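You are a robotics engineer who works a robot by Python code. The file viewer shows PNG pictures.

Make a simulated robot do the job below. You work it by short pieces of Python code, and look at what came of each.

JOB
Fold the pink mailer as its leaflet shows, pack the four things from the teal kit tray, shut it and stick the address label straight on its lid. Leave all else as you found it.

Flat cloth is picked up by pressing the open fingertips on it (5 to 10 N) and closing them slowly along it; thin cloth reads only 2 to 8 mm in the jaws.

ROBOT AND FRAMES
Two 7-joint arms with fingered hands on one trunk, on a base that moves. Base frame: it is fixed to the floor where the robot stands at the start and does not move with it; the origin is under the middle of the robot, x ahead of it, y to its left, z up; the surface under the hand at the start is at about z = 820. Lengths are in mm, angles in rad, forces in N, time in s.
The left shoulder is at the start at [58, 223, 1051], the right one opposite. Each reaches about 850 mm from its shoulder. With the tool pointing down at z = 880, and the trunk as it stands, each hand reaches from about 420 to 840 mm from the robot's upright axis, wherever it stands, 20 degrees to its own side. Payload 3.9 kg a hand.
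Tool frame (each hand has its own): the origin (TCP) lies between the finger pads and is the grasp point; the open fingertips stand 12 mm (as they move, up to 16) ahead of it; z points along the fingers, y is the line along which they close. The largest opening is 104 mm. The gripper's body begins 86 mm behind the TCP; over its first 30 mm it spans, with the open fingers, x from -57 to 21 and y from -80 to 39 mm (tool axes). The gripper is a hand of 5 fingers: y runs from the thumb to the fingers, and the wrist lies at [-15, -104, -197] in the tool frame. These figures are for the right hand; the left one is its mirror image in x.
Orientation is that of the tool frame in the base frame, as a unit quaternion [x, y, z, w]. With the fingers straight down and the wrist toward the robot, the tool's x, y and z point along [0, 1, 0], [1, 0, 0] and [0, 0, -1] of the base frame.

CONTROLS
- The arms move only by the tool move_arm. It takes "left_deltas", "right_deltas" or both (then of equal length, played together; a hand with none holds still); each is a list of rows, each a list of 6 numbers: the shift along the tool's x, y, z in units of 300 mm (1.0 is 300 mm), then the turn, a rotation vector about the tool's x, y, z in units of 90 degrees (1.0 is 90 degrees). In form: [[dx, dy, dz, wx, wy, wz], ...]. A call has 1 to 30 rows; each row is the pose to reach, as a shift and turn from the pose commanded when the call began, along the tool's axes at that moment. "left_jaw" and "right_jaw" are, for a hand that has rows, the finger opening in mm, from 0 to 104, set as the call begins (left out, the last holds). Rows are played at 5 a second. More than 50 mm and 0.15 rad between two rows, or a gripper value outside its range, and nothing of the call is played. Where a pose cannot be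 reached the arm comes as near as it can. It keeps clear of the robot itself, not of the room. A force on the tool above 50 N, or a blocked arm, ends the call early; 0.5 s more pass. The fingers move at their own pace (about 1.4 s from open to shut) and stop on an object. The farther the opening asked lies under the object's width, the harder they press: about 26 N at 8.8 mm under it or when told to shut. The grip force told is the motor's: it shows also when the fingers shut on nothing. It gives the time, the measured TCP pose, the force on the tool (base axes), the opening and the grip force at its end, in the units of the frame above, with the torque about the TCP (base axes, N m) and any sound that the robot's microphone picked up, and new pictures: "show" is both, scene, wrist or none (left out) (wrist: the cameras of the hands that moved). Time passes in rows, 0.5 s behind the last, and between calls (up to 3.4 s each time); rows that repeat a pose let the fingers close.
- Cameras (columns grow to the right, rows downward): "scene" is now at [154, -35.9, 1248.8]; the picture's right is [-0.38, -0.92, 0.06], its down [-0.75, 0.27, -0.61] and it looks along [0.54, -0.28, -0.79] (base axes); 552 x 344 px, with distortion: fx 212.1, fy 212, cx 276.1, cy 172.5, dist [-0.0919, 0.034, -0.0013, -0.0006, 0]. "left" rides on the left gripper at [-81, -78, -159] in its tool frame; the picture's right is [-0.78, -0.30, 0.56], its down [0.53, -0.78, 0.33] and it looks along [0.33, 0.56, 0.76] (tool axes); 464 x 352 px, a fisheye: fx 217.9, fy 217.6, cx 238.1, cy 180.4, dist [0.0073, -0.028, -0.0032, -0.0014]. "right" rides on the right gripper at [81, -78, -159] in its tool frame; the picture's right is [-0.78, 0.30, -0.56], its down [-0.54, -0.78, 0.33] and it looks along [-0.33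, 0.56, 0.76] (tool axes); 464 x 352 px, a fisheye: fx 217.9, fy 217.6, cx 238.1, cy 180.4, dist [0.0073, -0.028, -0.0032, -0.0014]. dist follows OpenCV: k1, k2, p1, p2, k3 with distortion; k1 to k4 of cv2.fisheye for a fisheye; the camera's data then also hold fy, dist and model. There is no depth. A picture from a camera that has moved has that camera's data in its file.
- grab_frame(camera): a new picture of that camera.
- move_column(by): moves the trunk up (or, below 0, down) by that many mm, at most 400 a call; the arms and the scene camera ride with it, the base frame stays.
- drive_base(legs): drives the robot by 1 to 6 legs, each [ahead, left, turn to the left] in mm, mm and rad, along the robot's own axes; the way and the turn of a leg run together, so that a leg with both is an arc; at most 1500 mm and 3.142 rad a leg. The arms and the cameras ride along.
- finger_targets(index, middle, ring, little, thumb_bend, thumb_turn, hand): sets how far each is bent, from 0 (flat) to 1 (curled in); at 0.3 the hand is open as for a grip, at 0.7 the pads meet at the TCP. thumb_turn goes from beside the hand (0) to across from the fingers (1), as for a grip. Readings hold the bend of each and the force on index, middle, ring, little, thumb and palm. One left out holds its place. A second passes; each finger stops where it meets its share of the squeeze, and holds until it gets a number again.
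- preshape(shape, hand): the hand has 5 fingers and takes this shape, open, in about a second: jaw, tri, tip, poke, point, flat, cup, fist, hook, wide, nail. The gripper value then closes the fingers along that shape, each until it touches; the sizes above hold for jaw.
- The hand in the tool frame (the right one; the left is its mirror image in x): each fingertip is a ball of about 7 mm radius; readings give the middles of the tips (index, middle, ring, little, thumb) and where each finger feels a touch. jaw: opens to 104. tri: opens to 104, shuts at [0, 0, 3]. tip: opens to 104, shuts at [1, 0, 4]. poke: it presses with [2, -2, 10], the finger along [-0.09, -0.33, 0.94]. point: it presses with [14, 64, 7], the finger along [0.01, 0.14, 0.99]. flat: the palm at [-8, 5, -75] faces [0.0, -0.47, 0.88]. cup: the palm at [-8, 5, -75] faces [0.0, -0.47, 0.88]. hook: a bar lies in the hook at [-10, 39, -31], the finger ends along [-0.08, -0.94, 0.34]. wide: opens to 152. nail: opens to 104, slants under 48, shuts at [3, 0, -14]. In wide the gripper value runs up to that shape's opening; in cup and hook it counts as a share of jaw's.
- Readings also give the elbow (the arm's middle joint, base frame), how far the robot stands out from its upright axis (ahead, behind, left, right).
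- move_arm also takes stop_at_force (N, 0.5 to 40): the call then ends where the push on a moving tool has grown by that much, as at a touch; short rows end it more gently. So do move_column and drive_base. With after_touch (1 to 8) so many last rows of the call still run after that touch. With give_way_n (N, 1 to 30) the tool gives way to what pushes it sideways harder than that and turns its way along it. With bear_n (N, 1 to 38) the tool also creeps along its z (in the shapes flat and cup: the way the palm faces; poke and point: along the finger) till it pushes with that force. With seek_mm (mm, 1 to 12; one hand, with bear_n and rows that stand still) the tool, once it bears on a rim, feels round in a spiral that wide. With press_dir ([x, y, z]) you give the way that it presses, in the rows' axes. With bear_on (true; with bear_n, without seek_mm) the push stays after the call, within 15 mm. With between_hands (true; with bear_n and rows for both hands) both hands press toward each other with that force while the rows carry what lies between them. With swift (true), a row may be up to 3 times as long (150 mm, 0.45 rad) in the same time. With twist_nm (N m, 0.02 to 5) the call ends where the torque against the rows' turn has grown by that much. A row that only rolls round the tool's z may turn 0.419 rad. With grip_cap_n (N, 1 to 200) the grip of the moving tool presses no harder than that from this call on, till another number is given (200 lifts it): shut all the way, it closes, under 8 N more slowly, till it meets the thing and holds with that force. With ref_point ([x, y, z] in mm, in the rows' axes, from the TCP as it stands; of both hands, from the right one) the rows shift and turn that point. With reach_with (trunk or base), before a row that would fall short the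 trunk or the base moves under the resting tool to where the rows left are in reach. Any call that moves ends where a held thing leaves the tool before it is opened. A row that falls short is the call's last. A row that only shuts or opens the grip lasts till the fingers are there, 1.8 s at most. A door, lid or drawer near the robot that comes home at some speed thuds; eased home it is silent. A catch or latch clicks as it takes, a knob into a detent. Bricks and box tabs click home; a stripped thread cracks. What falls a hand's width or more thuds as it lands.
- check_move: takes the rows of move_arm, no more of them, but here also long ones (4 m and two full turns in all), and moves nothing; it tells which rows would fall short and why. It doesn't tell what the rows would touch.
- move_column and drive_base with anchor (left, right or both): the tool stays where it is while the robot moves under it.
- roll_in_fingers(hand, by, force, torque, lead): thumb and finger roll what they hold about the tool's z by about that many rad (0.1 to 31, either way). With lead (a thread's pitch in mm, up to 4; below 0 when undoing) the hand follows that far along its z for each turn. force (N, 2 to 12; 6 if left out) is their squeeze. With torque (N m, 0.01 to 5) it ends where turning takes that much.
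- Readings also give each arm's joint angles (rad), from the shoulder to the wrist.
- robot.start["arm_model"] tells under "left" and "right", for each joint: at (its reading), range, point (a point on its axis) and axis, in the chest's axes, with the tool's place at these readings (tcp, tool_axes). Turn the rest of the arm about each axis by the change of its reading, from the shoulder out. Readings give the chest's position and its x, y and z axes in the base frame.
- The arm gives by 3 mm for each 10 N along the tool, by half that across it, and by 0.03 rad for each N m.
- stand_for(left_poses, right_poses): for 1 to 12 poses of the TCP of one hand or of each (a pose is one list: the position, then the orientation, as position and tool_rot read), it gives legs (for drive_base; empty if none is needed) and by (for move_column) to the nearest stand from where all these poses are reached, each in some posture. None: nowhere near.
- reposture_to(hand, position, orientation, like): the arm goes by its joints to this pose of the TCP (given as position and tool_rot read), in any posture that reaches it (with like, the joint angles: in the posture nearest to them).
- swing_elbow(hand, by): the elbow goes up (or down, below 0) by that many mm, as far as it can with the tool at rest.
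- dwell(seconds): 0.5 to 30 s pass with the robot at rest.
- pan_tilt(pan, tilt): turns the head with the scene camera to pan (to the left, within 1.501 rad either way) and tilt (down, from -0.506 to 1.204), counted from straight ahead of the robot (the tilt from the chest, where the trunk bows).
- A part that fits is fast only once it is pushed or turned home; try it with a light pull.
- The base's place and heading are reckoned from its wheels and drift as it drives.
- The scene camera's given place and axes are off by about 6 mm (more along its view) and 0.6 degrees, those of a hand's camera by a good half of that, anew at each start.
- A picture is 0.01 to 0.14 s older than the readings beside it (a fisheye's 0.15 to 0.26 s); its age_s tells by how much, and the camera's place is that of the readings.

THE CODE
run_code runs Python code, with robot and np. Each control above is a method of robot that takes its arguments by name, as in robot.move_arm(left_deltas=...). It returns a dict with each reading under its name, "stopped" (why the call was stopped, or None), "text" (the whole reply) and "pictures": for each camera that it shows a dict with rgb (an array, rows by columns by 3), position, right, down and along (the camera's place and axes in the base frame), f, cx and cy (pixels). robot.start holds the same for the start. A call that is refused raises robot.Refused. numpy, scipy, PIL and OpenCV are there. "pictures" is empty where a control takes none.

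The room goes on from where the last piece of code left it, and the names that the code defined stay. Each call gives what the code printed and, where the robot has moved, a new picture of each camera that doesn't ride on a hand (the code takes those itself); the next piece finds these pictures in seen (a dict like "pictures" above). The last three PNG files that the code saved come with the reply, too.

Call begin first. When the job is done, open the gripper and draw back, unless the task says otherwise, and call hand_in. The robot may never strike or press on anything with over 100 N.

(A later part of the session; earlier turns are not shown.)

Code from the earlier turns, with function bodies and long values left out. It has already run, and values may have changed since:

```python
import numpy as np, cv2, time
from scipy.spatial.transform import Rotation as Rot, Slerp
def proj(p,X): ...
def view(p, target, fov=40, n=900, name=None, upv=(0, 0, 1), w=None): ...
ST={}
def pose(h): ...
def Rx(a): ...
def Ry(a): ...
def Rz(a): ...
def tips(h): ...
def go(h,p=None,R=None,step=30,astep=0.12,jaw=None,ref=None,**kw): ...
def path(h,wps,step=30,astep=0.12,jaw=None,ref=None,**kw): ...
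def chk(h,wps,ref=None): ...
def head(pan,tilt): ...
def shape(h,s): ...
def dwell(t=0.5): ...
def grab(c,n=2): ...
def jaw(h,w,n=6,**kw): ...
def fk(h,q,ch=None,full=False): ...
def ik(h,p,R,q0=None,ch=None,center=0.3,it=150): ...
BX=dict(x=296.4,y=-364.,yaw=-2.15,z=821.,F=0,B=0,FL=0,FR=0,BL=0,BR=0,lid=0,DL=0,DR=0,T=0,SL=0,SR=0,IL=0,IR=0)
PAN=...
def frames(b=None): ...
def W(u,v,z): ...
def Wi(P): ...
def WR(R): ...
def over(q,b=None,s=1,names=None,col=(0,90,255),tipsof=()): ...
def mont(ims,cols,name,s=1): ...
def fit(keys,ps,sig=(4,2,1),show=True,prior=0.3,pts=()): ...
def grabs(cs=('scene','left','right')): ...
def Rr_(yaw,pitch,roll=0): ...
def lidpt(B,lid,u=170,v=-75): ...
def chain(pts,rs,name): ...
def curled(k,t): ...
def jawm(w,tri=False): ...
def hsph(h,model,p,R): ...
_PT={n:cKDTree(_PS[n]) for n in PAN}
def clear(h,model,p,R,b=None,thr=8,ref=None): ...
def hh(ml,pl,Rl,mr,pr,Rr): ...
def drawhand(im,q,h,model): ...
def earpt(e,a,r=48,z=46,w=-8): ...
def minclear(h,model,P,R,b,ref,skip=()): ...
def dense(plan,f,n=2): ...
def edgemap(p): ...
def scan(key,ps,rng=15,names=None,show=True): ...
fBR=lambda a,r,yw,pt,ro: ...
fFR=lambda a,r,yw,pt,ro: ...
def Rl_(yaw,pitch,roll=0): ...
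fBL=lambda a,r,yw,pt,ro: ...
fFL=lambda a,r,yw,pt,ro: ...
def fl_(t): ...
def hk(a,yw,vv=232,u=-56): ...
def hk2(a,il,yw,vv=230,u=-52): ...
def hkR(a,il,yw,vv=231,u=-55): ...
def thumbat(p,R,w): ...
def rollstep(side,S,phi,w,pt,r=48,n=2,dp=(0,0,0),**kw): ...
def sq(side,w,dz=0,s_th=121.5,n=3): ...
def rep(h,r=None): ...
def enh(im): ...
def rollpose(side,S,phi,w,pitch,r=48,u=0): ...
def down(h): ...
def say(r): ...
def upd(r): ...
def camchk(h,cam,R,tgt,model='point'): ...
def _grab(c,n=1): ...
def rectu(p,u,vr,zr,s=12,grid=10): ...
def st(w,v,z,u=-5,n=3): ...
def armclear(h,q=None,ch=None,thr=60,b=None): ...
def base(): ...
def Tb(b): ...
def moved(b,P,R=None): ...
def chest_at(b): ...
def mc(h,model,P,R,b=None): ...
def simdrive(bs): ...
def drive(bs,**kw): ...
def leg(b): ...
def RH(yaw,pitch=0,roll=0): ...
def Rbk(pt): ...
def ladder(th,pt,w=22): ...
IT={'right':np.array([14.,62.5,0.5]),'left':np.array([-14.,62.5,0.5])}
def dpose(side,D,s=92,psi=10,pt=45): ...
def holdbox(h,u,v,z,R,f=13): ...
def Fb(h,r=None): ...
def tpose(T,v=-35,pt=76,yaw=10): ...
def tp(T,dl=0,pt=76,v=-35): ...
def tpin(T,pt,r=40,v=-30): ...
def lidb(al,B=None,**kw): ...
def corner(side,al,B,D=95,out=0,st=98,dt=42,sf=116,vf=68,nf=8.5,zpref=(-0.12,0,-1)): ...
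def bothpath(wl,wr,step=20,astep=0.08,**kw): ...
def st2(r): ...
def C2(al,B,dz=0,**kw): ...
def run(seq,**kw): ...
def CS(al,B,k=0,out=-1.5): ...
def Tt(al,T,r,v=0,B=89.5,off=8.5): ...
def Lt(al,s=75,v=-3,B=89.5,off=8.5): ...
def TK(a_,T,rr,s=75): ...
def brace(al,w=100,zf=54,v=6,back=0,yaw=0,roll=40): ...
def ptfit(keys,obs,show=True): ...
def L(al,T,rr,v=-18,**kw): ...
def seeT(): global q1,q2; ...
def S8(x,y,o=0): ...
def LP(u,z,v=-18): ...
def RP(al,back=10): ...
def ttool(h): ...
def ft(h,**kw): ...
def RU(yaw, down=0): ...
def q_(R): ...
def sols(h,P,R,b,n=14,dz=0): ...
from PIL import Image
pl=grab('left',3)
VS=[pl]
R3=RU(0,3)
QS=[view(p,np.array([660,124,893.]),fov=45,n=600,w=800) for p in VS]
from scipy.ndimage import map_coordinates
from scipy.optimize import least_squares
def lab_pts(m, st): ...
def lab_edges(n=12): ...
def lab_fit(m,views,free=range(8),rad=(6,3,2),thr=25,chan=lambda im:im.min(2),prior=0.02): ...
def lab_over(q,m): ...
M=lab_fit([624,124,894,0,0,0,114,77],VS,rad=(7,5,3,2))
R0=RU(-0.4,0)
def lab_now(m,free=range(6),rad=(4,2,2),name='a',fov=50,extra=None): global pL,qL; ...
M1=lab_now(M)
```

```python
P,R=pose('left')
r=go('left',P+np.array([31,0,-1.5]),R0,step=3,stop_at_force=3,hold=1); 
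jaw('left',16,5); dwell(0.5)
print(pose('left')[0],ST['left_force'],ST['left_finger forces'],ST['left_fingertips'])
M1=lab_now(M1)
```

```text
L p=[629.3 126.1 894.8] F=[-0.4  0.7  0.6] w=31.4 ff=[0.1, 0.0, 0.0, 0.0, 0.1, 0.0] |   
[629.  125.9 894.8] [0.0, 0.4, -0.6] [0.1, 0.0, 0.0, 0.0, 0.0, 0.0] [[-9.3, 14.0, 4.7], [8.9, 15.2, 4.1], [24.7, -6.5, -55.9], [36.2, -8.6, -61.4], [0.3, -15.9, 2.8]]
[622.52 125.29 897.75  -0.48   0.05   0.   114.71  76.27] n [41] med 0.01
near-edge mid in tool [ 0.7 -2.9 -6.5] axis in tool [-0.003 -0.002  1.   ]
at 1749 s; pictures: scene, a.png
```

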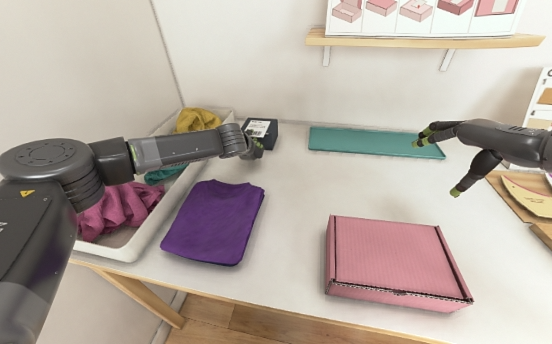

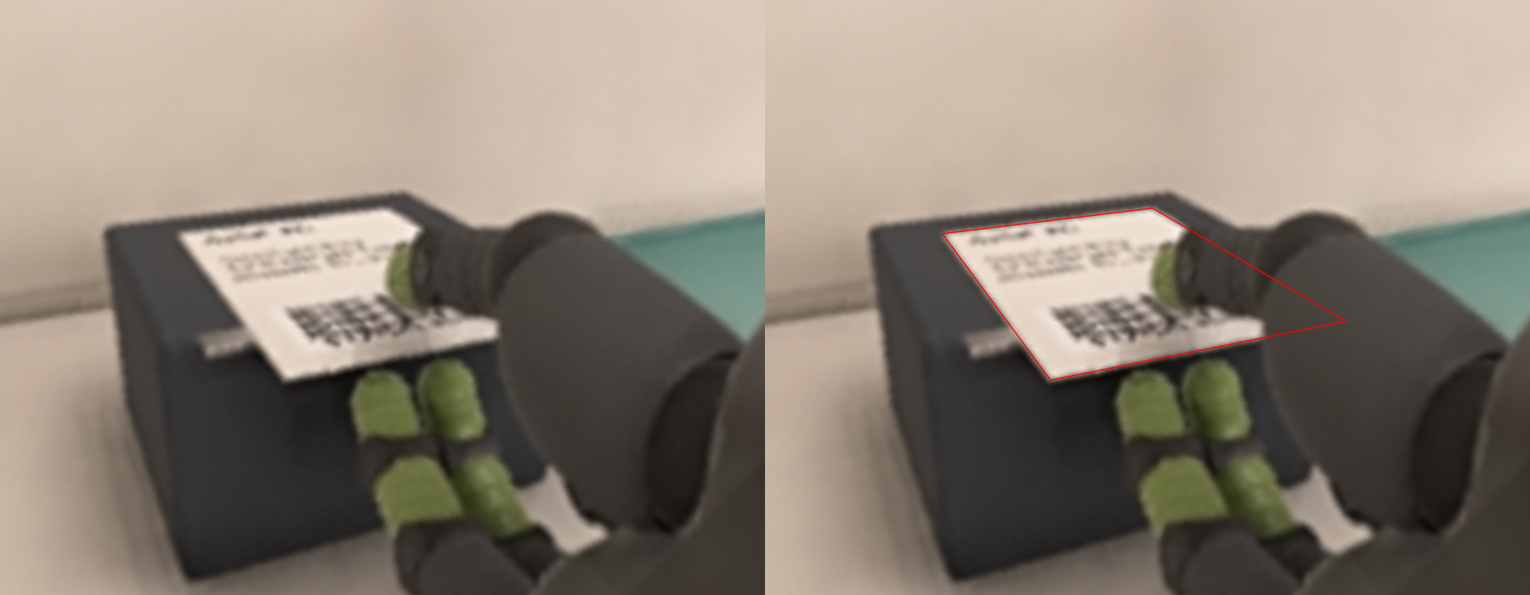

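```python
P,R=pose('left')
r=go('left',P+np.array([2.5,0,1.7]),R0,step=1,stop_at_force=3,hold=1)
r=jaw('left',0,10,grip_cap_n=6); dwell(0.6)
print(pose('left')[0],ST['left_mean force'],ST['left_finger forces'],ST['left_fingertips'],ST['left_width'],ST['left_grip_force'],ST['left_touch'])
M1=lab_now(M1)
```

```text
L p=[630.5 127.7 896.3] F=[0.3 0.2 0.8] w=15.7 ff=[0.1, 0.0, 0.1, 0.0, 0.1, 0.1] |   
[630.4 127.8 896.3] [0.05, 0.15, 0.41] [2.3, 2.2, 0.0, 0.0, 4.4, 0.1] [[-7.6, 7.1, 4.3], [8.9, 5.3, 4.4], [25.4, -4.8, -64.8], [37.2, -6.0, -71.3], [0.5, -5.5, 2.7]] 0.2 5.8 [[-8.0, 1.4, 2.6], [9.0, 1.3, 2.6], None, None, [0.3, 1.1, 3.2]]
[640.55 118.78 888.53  -2.29  -2.55  -8.13 114.71  76.27] n [43] med 0.05
near-edge mid in tool [ 8.9  7.8 10.2] axis in tool [ 0.031 -0.045  0.998]
at 1754 s; pictures: scene, a.png
```

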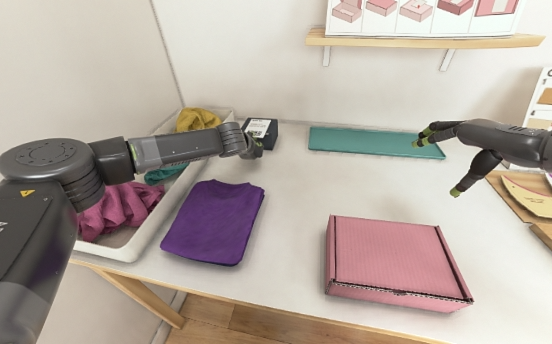

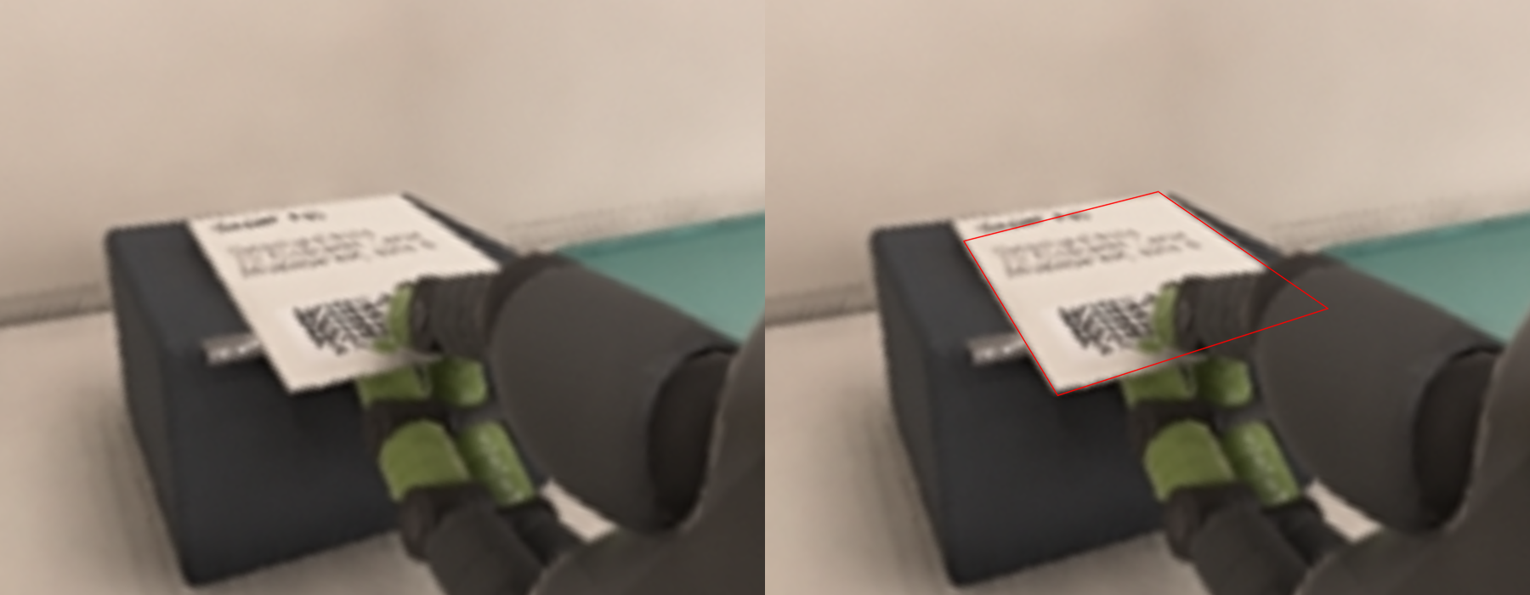

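```python
M1=lab_fit([621.5,126,896,-0.5,-5,-3,114.71,76.27],[pL],free=range(6),rad=(7,5,3,2))
def intool(m):
    P,R=pose('left'); return R.T@(m[:3]-P), R.T@Rz(m[3])@Ry(m[4])@Rx(m[5])
def fromtool(t,P=None,R=None):
    if P is None: P,R=pose('left')
    Rm=R@t[1]; e=Rot.from_matrix(Rm).as_euler('ZYX',degrees=True)
    return np.r_[P+R@t[0],e,114.71,76.27]
TL=intool(M1); print(np.round(TL[0],1))
P,R=pose('left')
r=path('left',[(P+np.array([-2,0,4]),R0),(P+np.array([-8,0,9]),R0)],step=1.5,stop_at_force=3); dwell(0.6)
print(pose('left')[0],ST['left_mean force'],ST['left_finger forces'],ST['left_fingertips'],ST['left_width'],ST['left_touch'])
M1=lab_now(fromtool(TL),rad=(6,4,2,2))
```

```text
[640.13 118.89 888.72  -2.31  -2.5   -8.07 114.71  76.27] n [43] med 0.03
[8.8 7.6 9.8]
L p=[623.3 127.9 906. ] F=[-0.3  0.1  0.1] w=0.2 ff=[2.2, 2.2, 0.0, 0.0, 4.5, 0.0] |   ['left_touch: [[-8.1, 0.1, 3.0], [8.7, 1.6, 3.1], -, -, [0.2, 1.0, 2.8]]']
[623.4 128.  906.1] [-0.22, 0.14, 0.01] [2.3, 2.2, 0.0, 0.0, 4.5, 0.0] [[-7.6, 7.1, 4.3], [8.9, 5.3, 4.4], [25.4, -4.8, -64.8], [37.2, -6.0, -71.3], [0.5, -5.5, 2.7]] 0.2 [[-7.9, 1.2, 3.1], [9.6, 1.4, 2.6], None, None, [0.6, 1.3, 2.8]]
[632.51 120.55 899.13  -1.9   -2.85  -8.16 114.71  76.27] n [43] med 0.03
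near-edge mid in tool [7.4 7.  9.1] axis in tool [ 0.029 -0.048  0.998]
at 1756 s; pictures: scene, a.png
```

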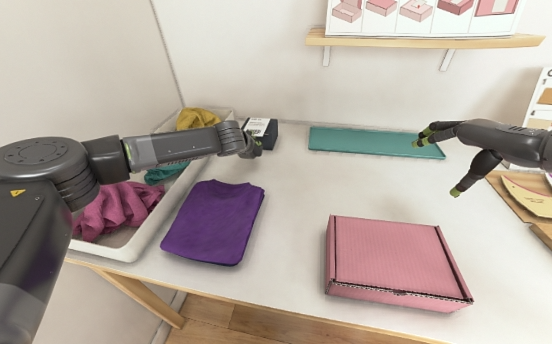

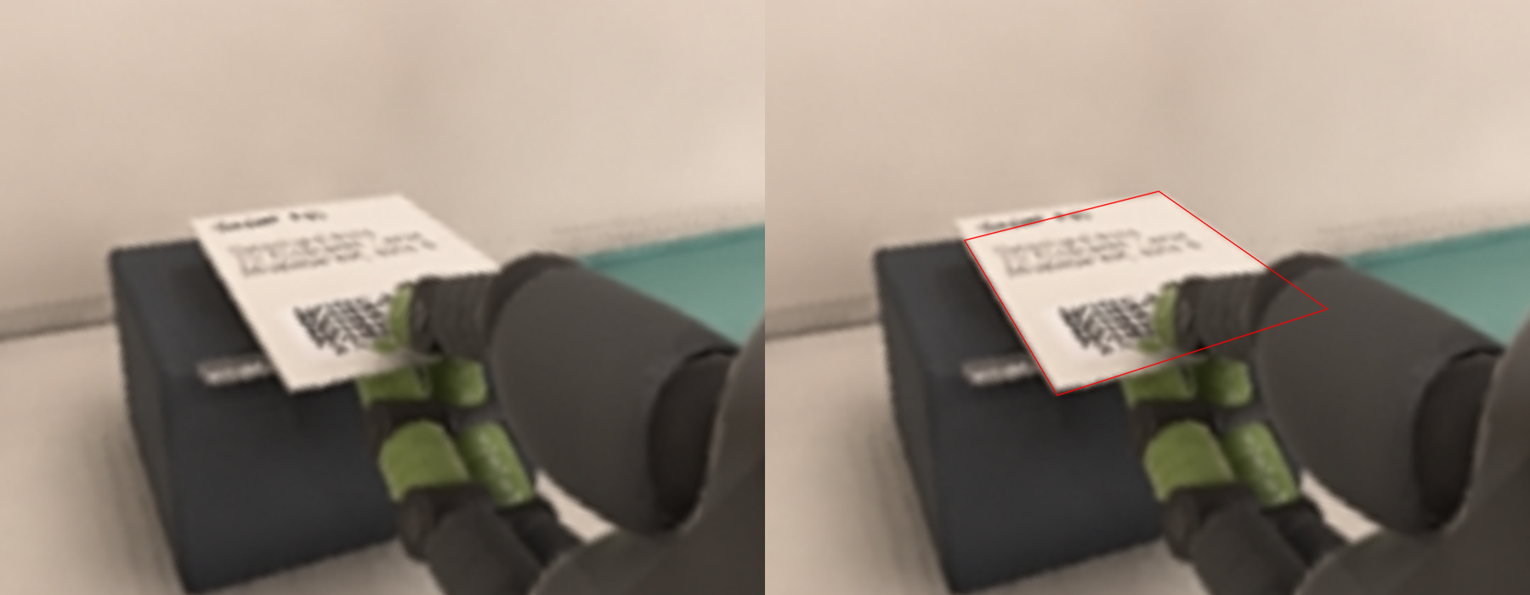

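```python
def lab_pick(m,obs,pri=None):
    m=np.array(m,float); P,R=pose('left')
    def res(x):
        mm=np.r_[x,m[6:]]; o=[]
        for q,uv,st in obs:
            X=lab_pts(mm,[st])[0]; o+=list((proj(q,X)[0]-np.array(uv))*np.linalg.norm(X-q['position'])/q['f'])
        return np.r_[o,(x-m[:6])*0.02]
    s=least_squares(res,m[:6]); print(np.round(s.x,1),np.round(s.fun[:2*len(obs)],1)); return np.r_[s.x,m[6:]]
P,R=pose('left')
m0=np.r_[P+np.array([-9,0,-1]),-0.4,-4,-3,114.71,76.27]
M2=lab_pick(m0,[(qL,np.array([191,218])/0.85,(1,.5)),(qL,np.array([402,194])/0.85,(1,-.5)),(qL,np.array([291,393])/0.85,(0,.5))])
TL=intool(M2); print(np.round(TL[0],1))
r=path('left',[(P+np.array([-30,0,30]),R0),(np.array([530,100,1000.]),RU(0,4))],step=10); dwell(0.6)
print(ST['left_finger forces'],ST['left_fingertips'])
pr=grab('right',4); ps=grab('scene',3); M2=fromtool(TL); c=lab_pts(M2,[(0.4,0)])[0]
pL=grab('left',4); qL=view(pL,c,fov=50,n=700,w=900); qs=view(ps,c,fov=20,n=700,w=900)
mont([lab_over(qL,M2),lab_over(qs,M2)],2,'a',0.85)
```

```text
[614.9 125.9 904.5  -2.   -4.4  -0.5] [-0.  0.  0. -0. -0. -0.]
[ 2.1  1.5 -8.5]
L p=[530.4  96.6 997.8] F=[-0.3  0.3 -0.6] w=0.2 ff=[2.1, 2.3, 0.0, 0.1, 4.4, 0.0] |   ['left_touch: [[-7.6, 1.0, 2.1], [8.7, 0.6, 3.7], -, -, [0.9, 1.2, 2.6]]']
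  off target left [ 0.4 -3.4 -2.2] 0.002
[2.1, 2.3, 0.0, 0.0, 4.5, 0.0] [[-7.6, 7.1, 4.3], [8.9, 5.3, 4.4], [25.4, -4.8, -64.8], [37.2, -6.0, -71.3], [1.5, -5.2, 3.4]]
at 1760 s; pictures: scene, a.png
```

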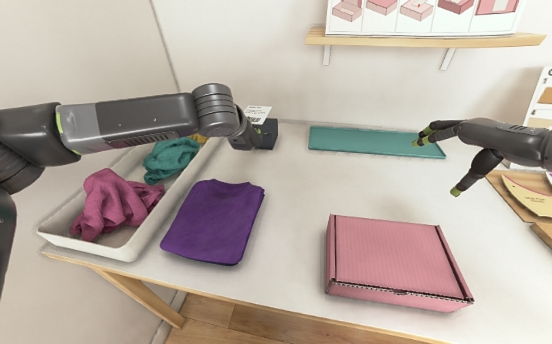

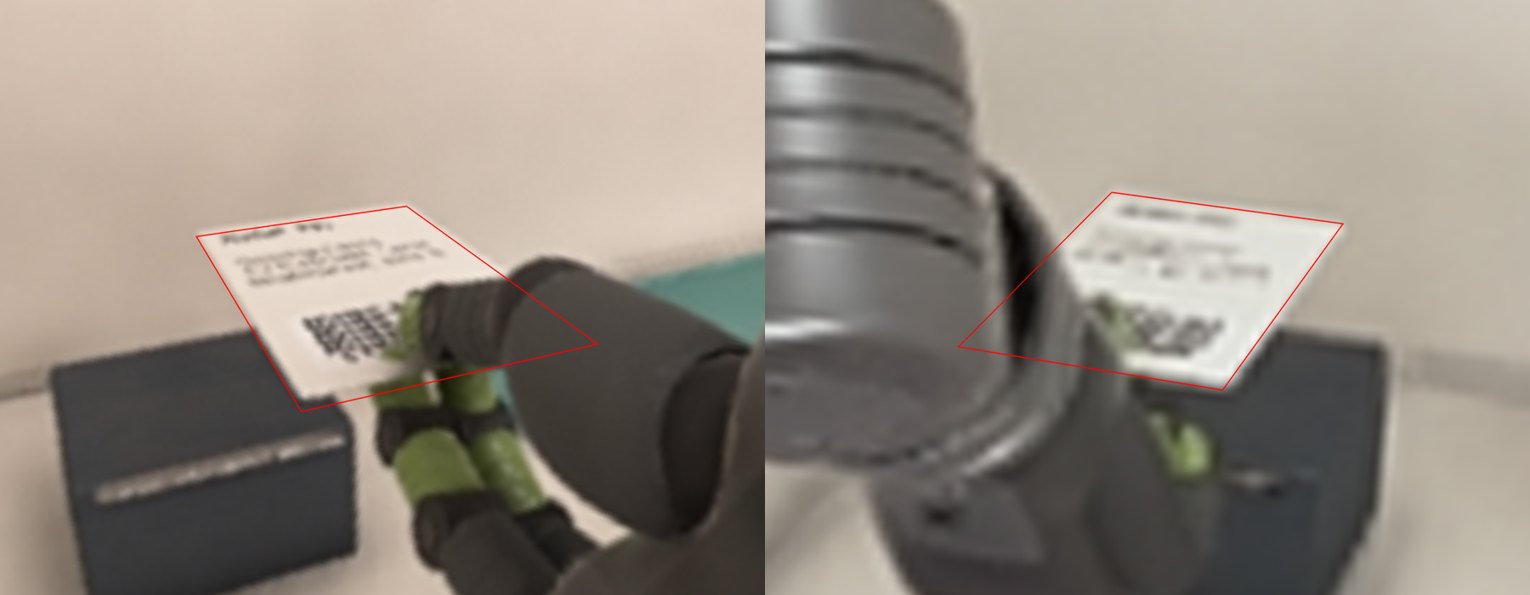

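```python
def pinchview(p=None):
    p=grab('left',4) if p is None else p; P,R=pose('left')
    return view(p,P+R@np.array([-5,0,25.]),fov=44,n=700,w=900,upv=tuple(-R[:,1]))
qa=pinchview(); dwell(3); qb=pinchview()
print(ST['left_finger forces'],ST['left_fingertips'],ST['left_touch'])
d=np.clip(128+3*(qa['rgb'].astype(int)-qb['rgb'].astype(int)),0,255).astype(np.uint8)
mont([qa['rgb'],d],2,'a',0.85)
```

```text
[2.1, 2.2, 0.0, 0.0, 4.3, 0.0] [[-7.6, 7.1, 4.3], [8.9, 5.3, 4.4], [25.4, -4.8, -64.8], [37.2, -6.0, -71.3], [-1.1, -4.9, 3.2]] [[-7.6, 1.4, 2.6], [8.6, 0.7, 3.4], None, None, [0.9, 1.2, 3.7]]
at 1763 s; pictures: scene, a.png
```

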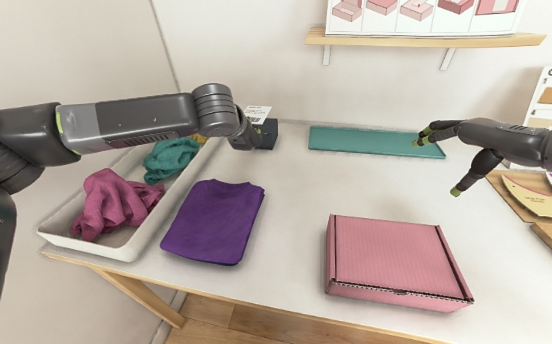

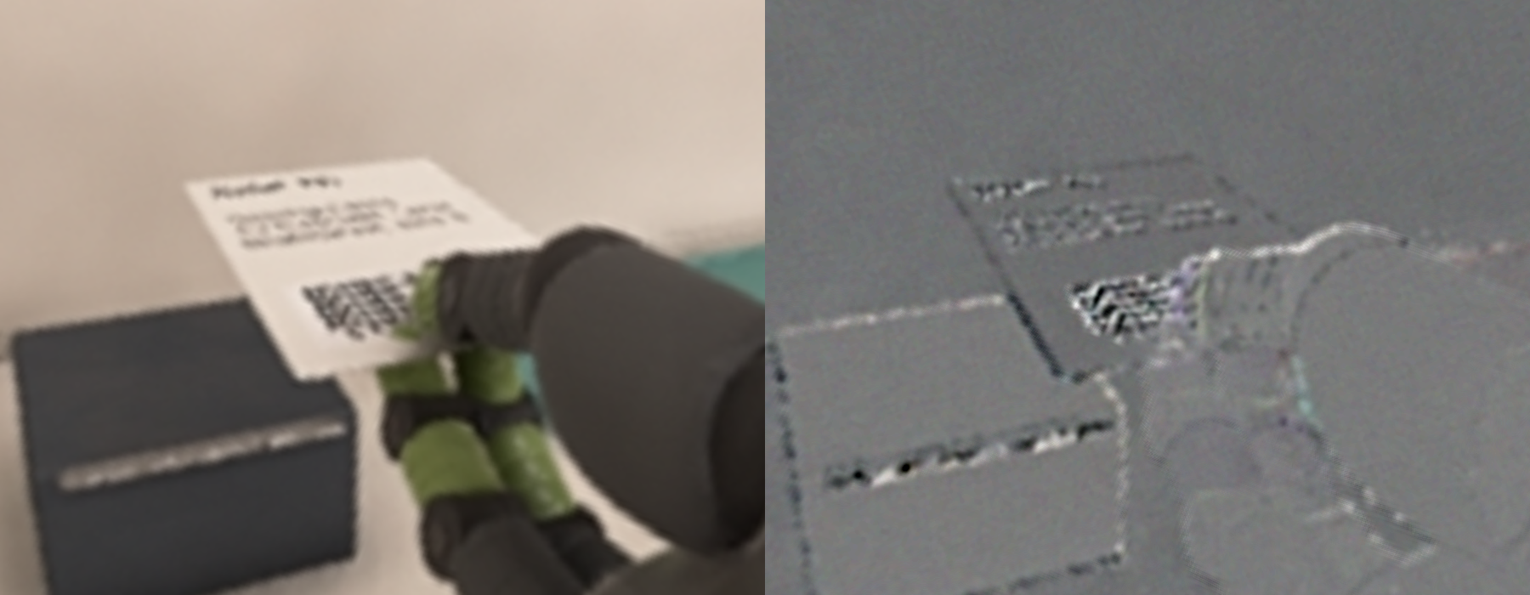

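```python
Ma=lab_pick(fromtool(TL),[(qa,np.array([185,184])/0.85,(1,.5)),(qa,np.array([429,159])/0.85,(1,-.5)),(qa,np.array([300,381])/0.85,(0,.5))])
Ta=intool(Ma); print(np.round(Ta[0],1),np.round(Ta[1],3))
big=[]
for q in (qa,qb):
    big.append(cv2.resize(q['rgb'][150:550,180:700],None,fx=1.5,fy=1.5,interpolation=cv2.INTER_CUBIC))
mont(big,2,'a',1)
for b in [(-400,-450,0),(-380,-400,0)]:
    for P,R,h in [((228,-269,922),RU(1.5,20),'left'),(W(45,-19,80)-Rr_(75,10)@IT['right'],Rr_(75,10),'right')]:
        ch=chest_at(np.array(b,float)); q,e,m=ik(h,np.array(P,float),R,np.array(ST[h+'_joint angles']),ch); pts=fk(h,q,ch,True)[2]
        print(b,h,np.round(q,2),round(e,1),round(m,2),np.round(pts[3]),np.round(pts[5]))
print(simdrive([(-390,-420,0)]))
```

```text
[521.6  93.9 999.4  -1.7   0.4  -0.3] [ 0. -0. -0.  0. -0.  0.]
[ 2.9 -1.  -8.6] [[ 0.032 -0.999 -0.004]
 [-0.061  0.002 -0.998]
 [ 0.998  0.032 -0.061]]
(-400, -450, 0) left [ 1.88  0.7  -1.64  1.79  1.15 -1.33 -1.96] 0.0 0.67 [ -78.  -29. 1084.] [  79. -288. 1088.]
(-400, -450, 0) right [ 1.67 -0.2  -1.02  0.28  1.67 -1.16 -1.02] 45.4 0.2 [ -22. -587. 1036.] [ 258. -474. 1051.]
(-380, -400, 0) left [ 1.92  0.59 -1.67  1.83  1.15 -1.37 -1.81] 0.0 0.63 [ -39.   -9. 1096.] [  79. -288. 1088.]
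(-380, -400, 0) right [ 1.68 -0.14 -0.92  0.28  1.61 -1.24 -1.07] 10.7 0.25 [   3. -560. 1041.] [ 291. -468. 1063.]
{'left': 29, 'right': 79}
at 1763 s; pictures: a.png
```

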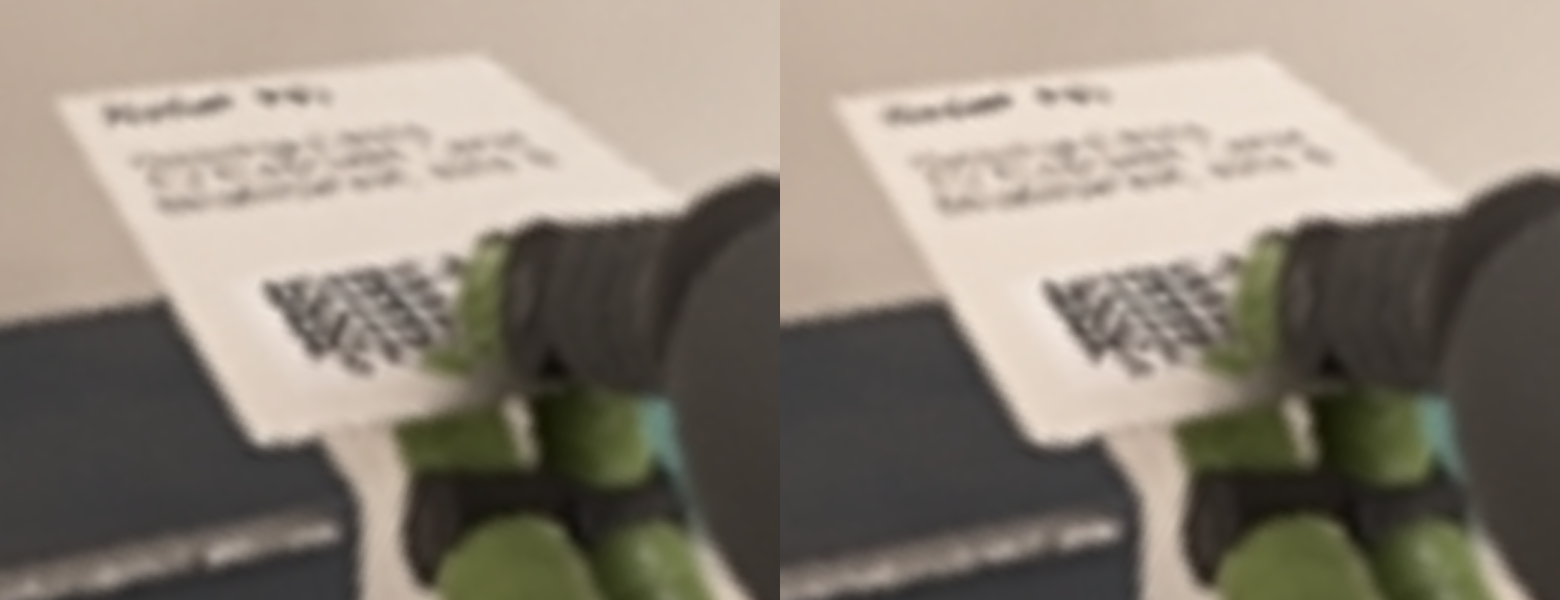

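```python
bP=(-335,-380,0)
ch=chest_at(np.array(bP,float))
for P,R,h in [((228,-269,922),RU(1.5,20),'left'),((170,-269,900),RU(1.5,20),'left'),(W(45,-19,80)-Rr_(70,10)@IT['right'],Rr_(70,10),'right')]:
    q,e,m=ik(h,np.array(P,float),R,np.array(ST[h+'_joint angles']),ch); pts=fk(h,q,ch,True)[2]
    print(h,np.round(q,2),round(e,1),round(m,2),np.round(pts[3]),np.round(pts[5]))
r=drive([bP])
head(0.15,0.62)
shape('right','point')
print(pose('left')[0],pose('right')[0],ST['left_finger forces'],ST['left_fingertips'])
pL=grab('left',4); ps=grab('scene',3); pr=grab('right',3); Ma=fromtool(Ta); c=lab_pts(Ma,[(0.4,0)])[0]
qL=view(pL,c,fov=80,n=700,w=900); qs=view(ps,W(0,0,70),fov=40,n=700,w=900)
mont([lab_over(qL,Ma),over(qs,names=['F','lid'])],2,'a',0.85)
```

```text
left [ 1.97  0.57 -1.71  1.98  1.17 -1.41 -1.65] 0.0 0.54 [   6.    5. 1111.] [  79. -288. 1088.]
left [ 1.98  0.58 -1.77  2.19  1.12 -1.45 -1.46] 0.0 0.32 [   2.   11. 1112.] [  21. -288. 1066.]
right [ 1.55  0.17 -1.08  0.97  1.59 -1.13 -0.61] 0.0 0.58 [  47. -639.  997.] [ 285. -465. 1066.]
base [-332.  -370.7    0. ] None
[ 333.1 -167.4  997.4] [ 196.3 -586.9 1009. ] [2.1, 2.2, 0.1, 0.1, 4.3, 0.0] [[-7.6, 7.1, 4.3], [8.9, 5.3, 4.4], [25.4, -4.8, -64.8], [37.2, -6.0, -71.3], [-1.1, -4.9, 3.2]]
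at 1769 s; pictures: scene, a.png
```

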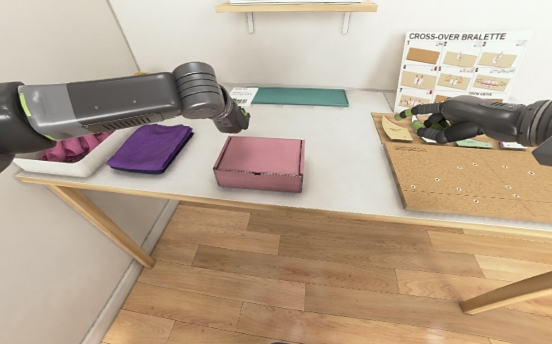

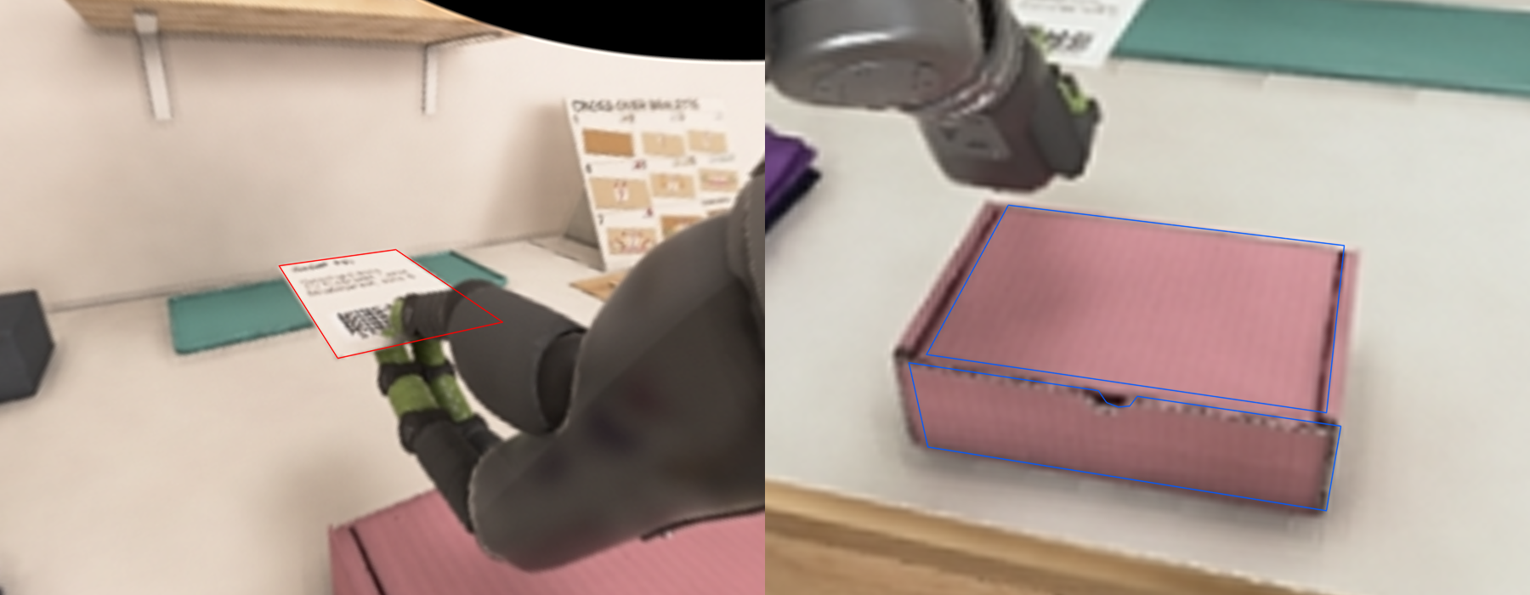

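```python
def hand_for(T,u=57,v=-19,z=70,th=17,dyaw=0):
    Rl=Rz(BX['yaw']+dyaw)@Ry(th); far=W(u,v,z); near=far-Rl@np.array([114.4,0,0])
    R=Rl@T[1].T; return near-R@T[0],R
Pf,Rf=hand_for(Ta); print(np.round(Wi(Pf),1))
S,rr,nm=hsph('left',jawm(0,True),Pf,Rf); B=np.array([Wi(s) for s in S]); 
k=B[:,0]>-75-rr; print('lowest over the lid',np.round((B[k,2]-rr[k]).min(),1))
Ph,Rh=hand_for(Ta,z=110)
Rq=Rr_(72,12)
print(chk('left',[(Ph,Rh),(Pf,Rf)])); print(chk('right',[(W(30,-150,150),Rq),(W(45,-19,80),Rq)],ref=IT['right']))
r=run([((Ph,Rh),(W(20,-150,150)-Rq@IT['right'],Rq))],step=15,hold=2); dwell(0.6)
print(ST['left_finger forces'],ST['left_fingertips'])
def seeL(fov=(75,62)):
    global pL,pR,pS,qL,qR,qS,Mc
    pL=grab('left',4); pR=grab('right',4); pS=grab('scene',3); Mc=fromtool(Ta)
    qL=view(pL,W(0,0,75),fov=fov[0],n=700,w=1000); qR=view(pR,W(0,-10,75),fov=fov[1],n=700,w=1000)
    ims=[qL['rgb'],qR['rgb']]
    for q in (qL,qR): ims.append(lab_over({**q,'rgb':over(q,names=['F','lid'])},Mc))
    mont(ims,2,'a',0.8)
seeL()
```

```text
[-44.8 -15.8  99.5]
lowest over the lid 74.7
every row is in reach
left fingertips at the last pose, as now bent (base frame): [[229.0, -259.0, 913.0], [231.0, -276.0, 914.0], [171.0, -296.0, 948.0], [167.0, -308.0, 951.0], [233.0, -267.0, 925.0]]
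every row is in reach
right fingertips at the last pose, as now bent (base frame): [[320.0, -263.0, 901.0], [320.0, -349.0, 939.0], [334.0, -358.0, 940.0], [345.0, -361.0, 945.0], [305.0, -298.0, 921.0]]
L p=[ 227.5 -265.5  960.5] F=[ 0.3 -0.2  0.2] w=0.2 ff=[2.1, 2.2, 0.1, 0.0, 4.3, 0.1] | R p=[ 295.1 -460.1  957.3] F=[0.1 0.1 0.6] w=95.7 ff=[0.0, 0.0, 0.0, 0.0, 0.0, 0.0] |   ['left_mean force: [-0.21, -0.09, -0.22]', 'left_touch: [[-8.7, 1.3, 2.5], [8.8, 1.5, 2.9], -, -, [0.2, 1.0, 2.8]]', 'right_mean force: [0.2, -0.26, -0.02]']
[2.1, 2.3, 0.0, 0.1, 4.5, 0.1] [[-8.3, 6.6, 4.5], [8.9, 5.3, 4.4], [25.4, -4.8, -64.8], [37.2, -6.0, -71.3], [1.1, -5.3, 2.8]]
at 1773 s; pictures: scene, a.png
```

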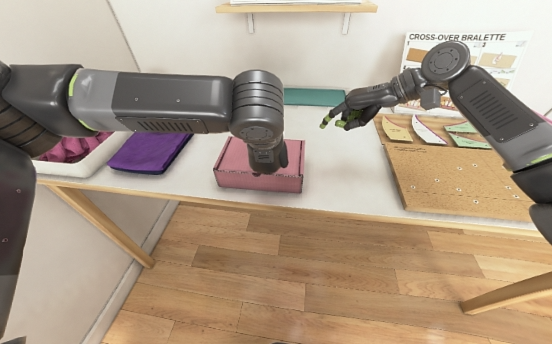

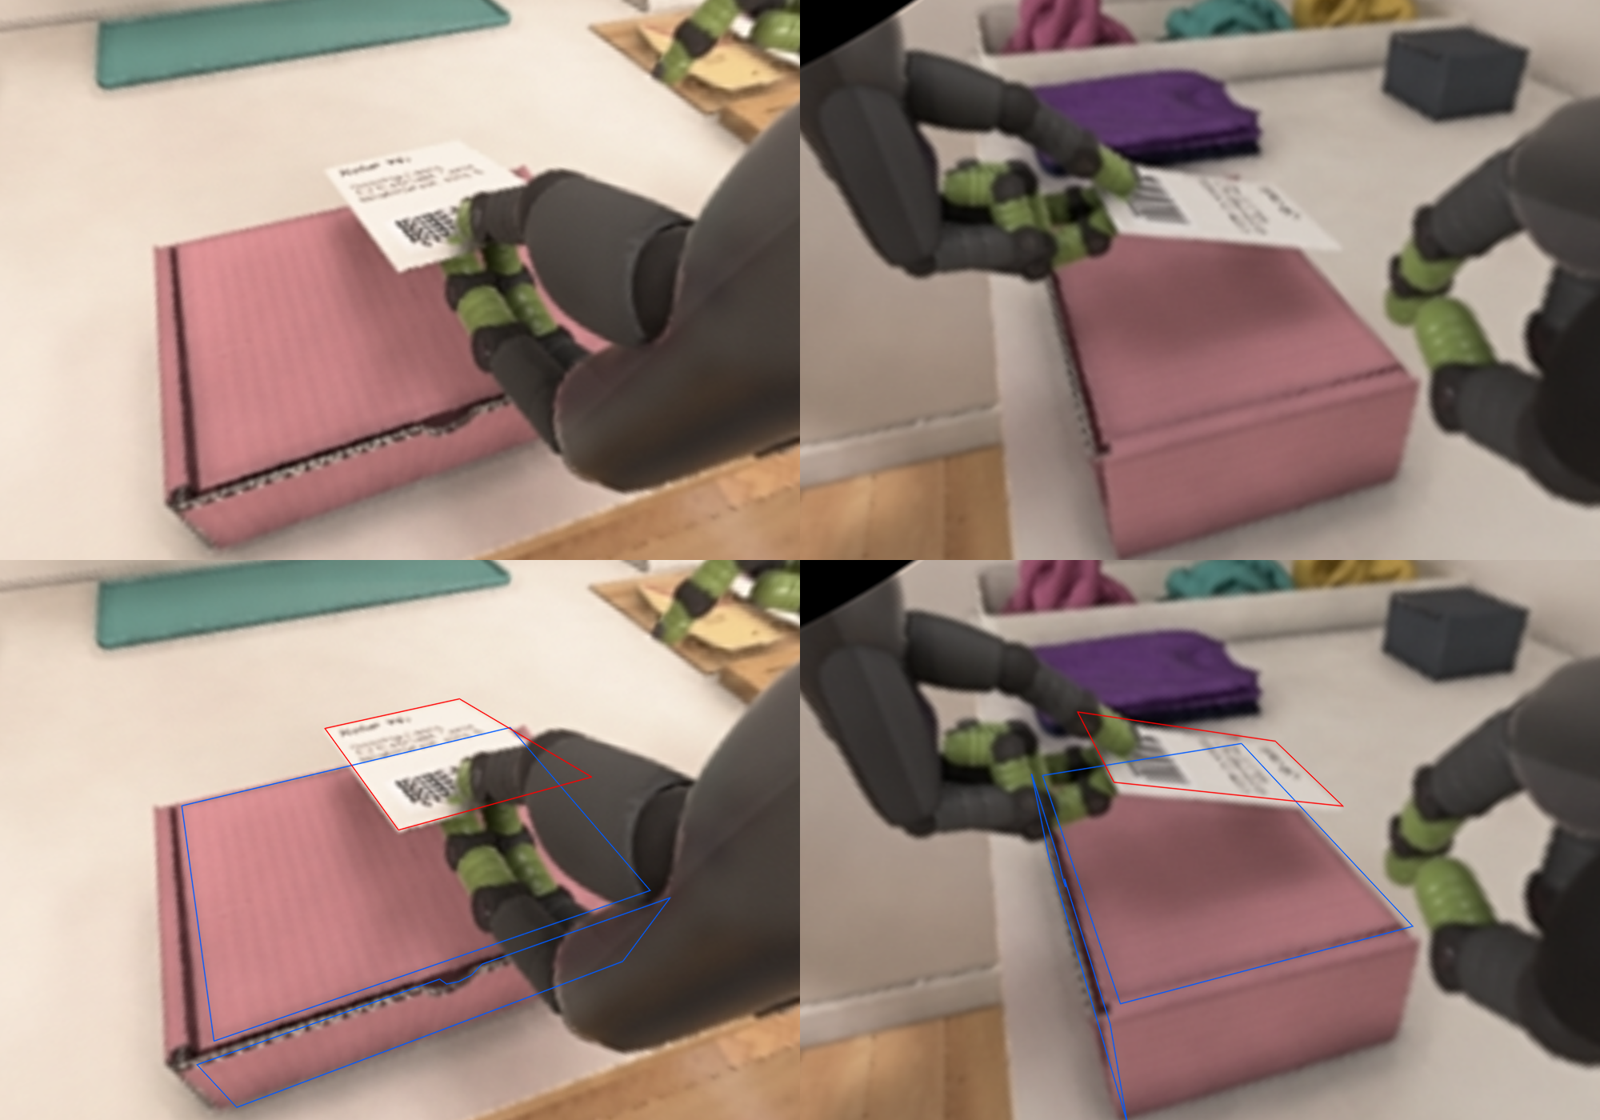

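```python
for n in ('lid','F','SL','B'):
    T=frames(BX)[n]; pts=np.array(PAN[n]['poly'] if isinstance(PAN[n],dict) else PAN[n][-1]) if False else None
print({n:(np.round(np.array([Wi(frames(BX)[n][1]+frames(BX)[n][0]@p) for p in _PT[n].data[::7]]).min(0),1).tolist(),np.round(np.array([Wi(frames(BX)[n][1]+frames(BX)[n][0]@p) for p in _PT[n].data[::7]]).max(0),1).tolist()) for n in ('lid','F','B','SL','SR','IL')})
def rectz(p,z,ur=(-90,90),vr=(-140,140),s=4,grid=20,slope=0):
    us=np.arange(ur[1],ur[0],-1/s); vs=np.arange(vr[1],vr[0],-1/s); V,U=np.meshgrid(vs,us)
    P=W(0,0,0)+np.stack([U.ravel(),V.ravel(),z+slope*U.ravel()],1)@Rz(BX['yaw']).T
    uv=proj(p,P).astype(np.float32); im=cv2.remap(p['rgb'],uv[:,0].reshape(V.shape),uv[:,1].reshape(V.shape),cv2.INTER_LANCZOS4)
    if grid:
      for v in range(int(np.ceil(vr[0]/grid))*grid,vr[1]+1,grid):
        cv2.putText(im,str(v),(int((vr[1]-v)*s)-10,12),0,0.4,(0,0,255),1)
        for u in range(int(np.ceil(ur[0]/grid))*grid,ur[1]+1,grid):
            cv2.drawMarker(im,(int((vr[1]-v)*s),int((ur[1]-u)*s)),(0,255,255),cv2.MARKER_CROSS,5,1); cv2.putText(im,str(u),(2,int((ur[1]-u)*s)+4),0,0.4,(0,0,255),1)
    return im
Image.fromarray(rectz(pL,69,s=5)).save('a.png'); Image.fromarray(rectz(pR,69,s=5)).save('b.png')
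```

```text
{'lid': ([-68.0, -103.0, 69.5], [71.5, 85.1, 69.5]), 'F': ([-74.1, -110.5, 1.5], [-71.5, 110.5, 67.9]), 'B': ([71.5, -110.5, 1.5], [71.5, 110.5, 69.5]), 'SL': ([-71.5, 112.5, 1.5], [71.5, 113.7, 70.0]), 'SR': ([-71.5, -113.7, 1.5], [71.5, -112.5, 70.0]), 'IL': ([-66.0, 106.0, 3.1], [66.0, 107.2, 70.1])}
at 1773 s; pictures: a.png, b.png
```

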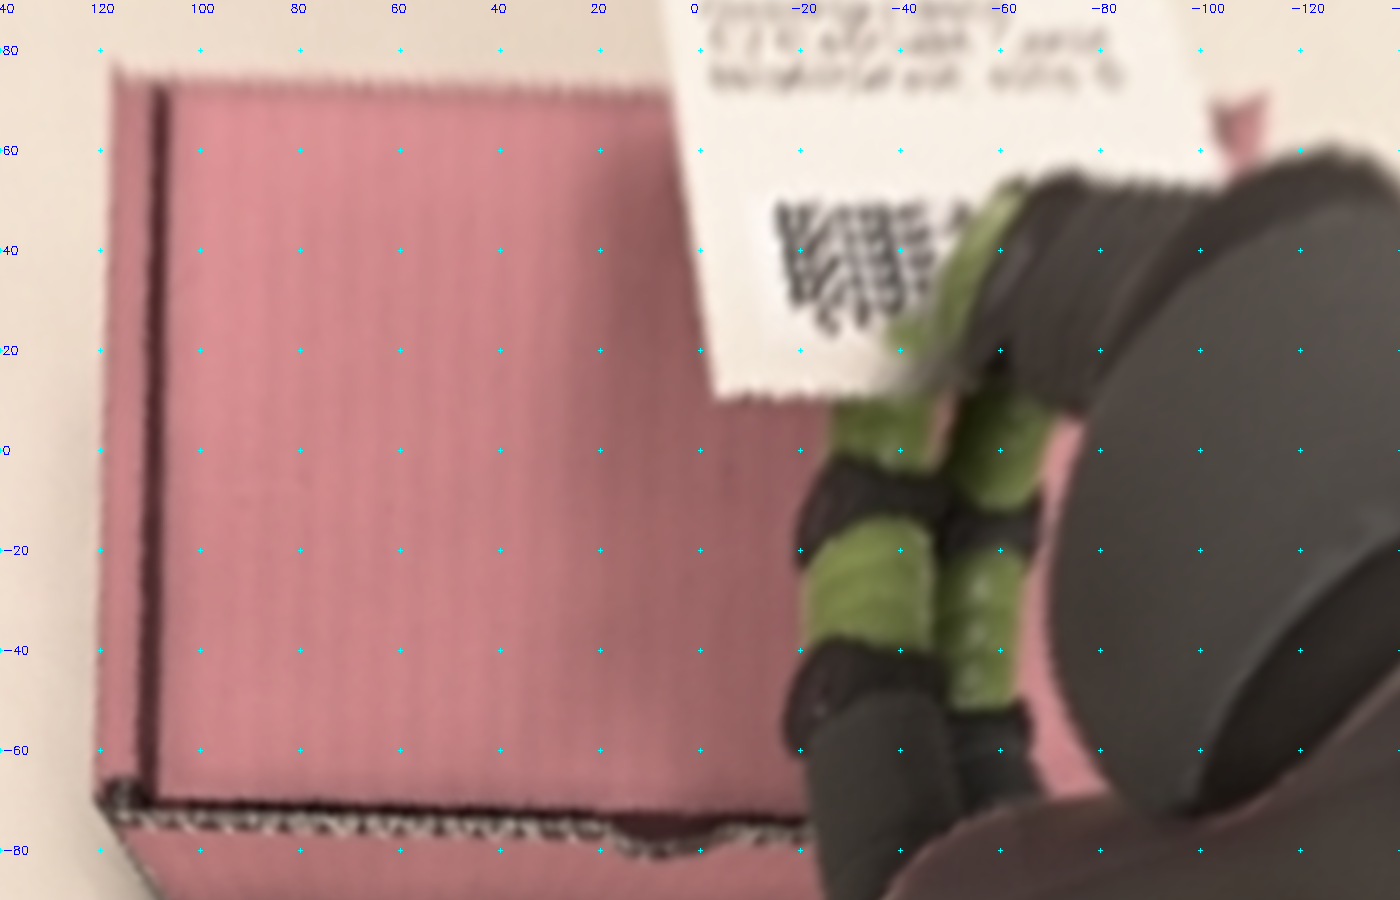

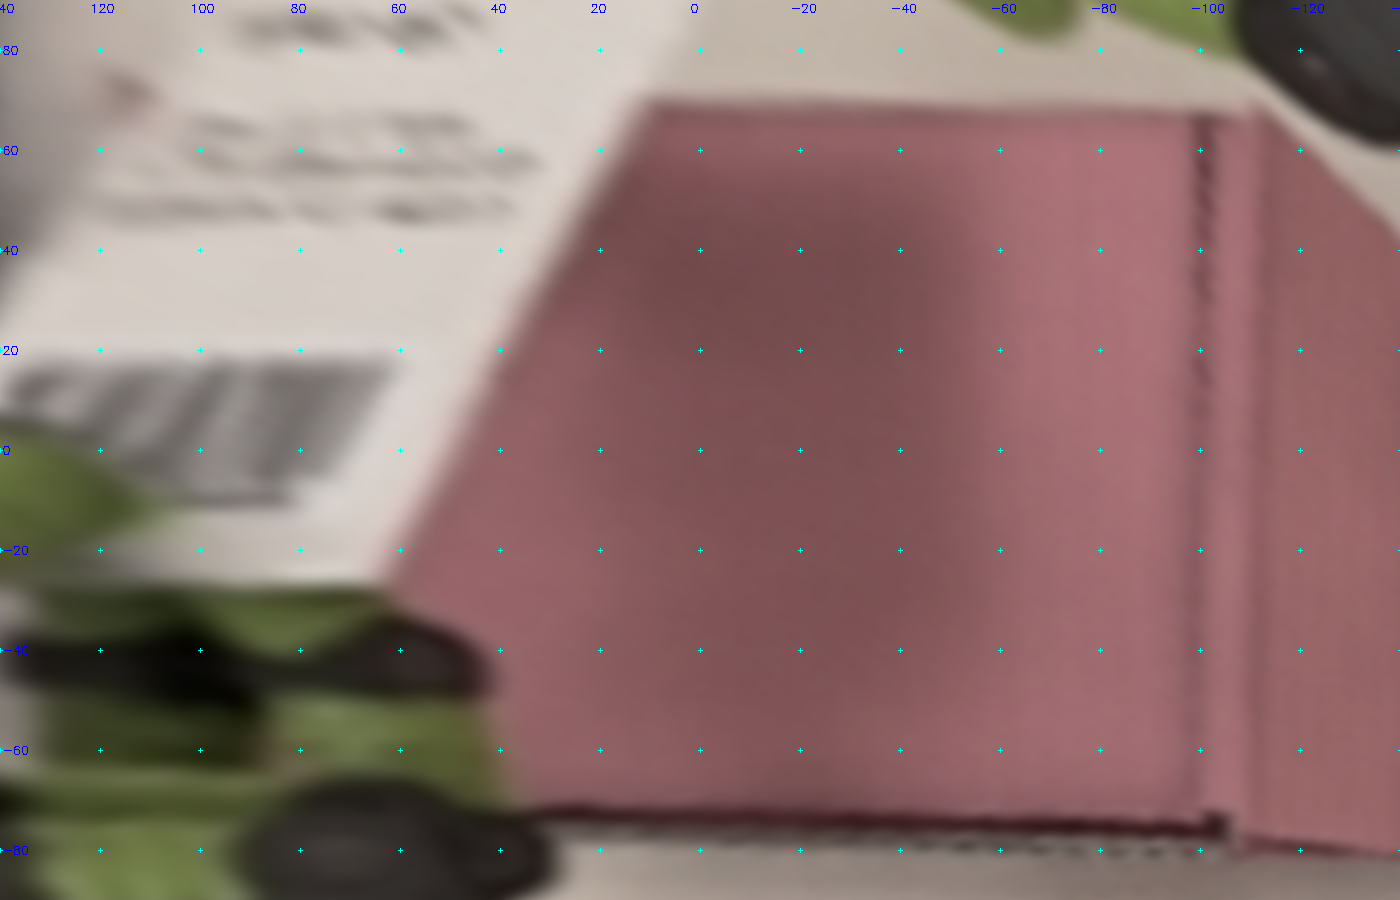

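```python
c=W(-1,4.6,0); BX.update(x=round(float(c[0]),1),y=round(float(c[1]),1),yaw=0.65); print(BX['x'],BX['y'])
Ph,Rh=hand_for(Ta,z=84,th=18)
Rq=Rr_(72,12)
r=run([((Ph,Rh),(W(45,-115,135)-Rq@IT['right'],Rq))],step=8,hold=2); dwell(0.6)
seeL((70,66))
gch=lambda im: im[...,1]
def boxrel(m): 
    return 'near',np.round(Wi(lab_pts(m,[(0,0)])[0]),1),'far',np.round(Wi(lab_pts(m,[(1,0)])[0]),1),'yaw',round(m[3]-BX['yaw'],2),'pitch',round(m[4],1),'roll',round(m[5],1)
print('model',boxrel(Mc))
mL=lab_fit(Mc,[pL],free=range(6),rad=(4,3,2),chan=gch,thr=20); print('L',boxrel(mL))
mR=lab_fit(Mc,[pR],free=range(6),rad=(7,5,3,2),chan=gch,thr=20); print('R',boxrel(mR))
mont([lab_over(qL,mL),lab_over(qR,mR)],2,'b',0.8)
```

```text
271.6 -245.0
L p=[ 226.3 -262.9  936.2] F=[ 0.3  0.1 -0.9] w=0.2 ff=[2.2, 2.3, 0.0, 0.0, 4.3, 0.0] | R p=[ 313.9 -423.6  941.4] F=[-0.4 -0.1  0.1] w=95.7 ff=[0.0, 0.0, 0.0, 0.0, 0.0, 0.0] |   ['left_mean force: [-0.31, 0.08, 0.14]', 'left_touch: [[-7.6, 1.7, 3.3], [9.1, 1.1, 2.9], -, -, [1.1, 1.6, 3.4]]', 'right_mean force: [0.23, -0.14, 0.0]']
model ('near', array([-53. , -20.5, 120.5]), 'far', array([ 56.2, -20.1,  85.4]), 'yaw', np.float64(0.22), 'pitch', np.float64(17.8), 'roll', np.float64(0.3))
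[ 218.91 -265.07  939.17    1.38   17.48    0.34  114.71   76.27] n [34] med 0.03
L ('near', array([-52.9, -19.5, 119.2]), 'far', array([ 56.5, -18.1,  84.7]), 'yaw', np.float64(0.73), 'pitch', np.float64(17.5), 'roll', np.float64(0.3))
[ 220.46 -268.98  938.61    2.62   18.01    1.34  114.71   76.27] n [49] med 0.09
R ('near', array([-51.4, -23.4, 118.6]), 'far', array([ 57.6, -19.7,  83.1]), 'yaw', np.float64(1.97), 'pitch', np.float64(18.0), 'roll', np.float64(1.3))
at 1776 s; pictures: scene, a.png, b.png
```

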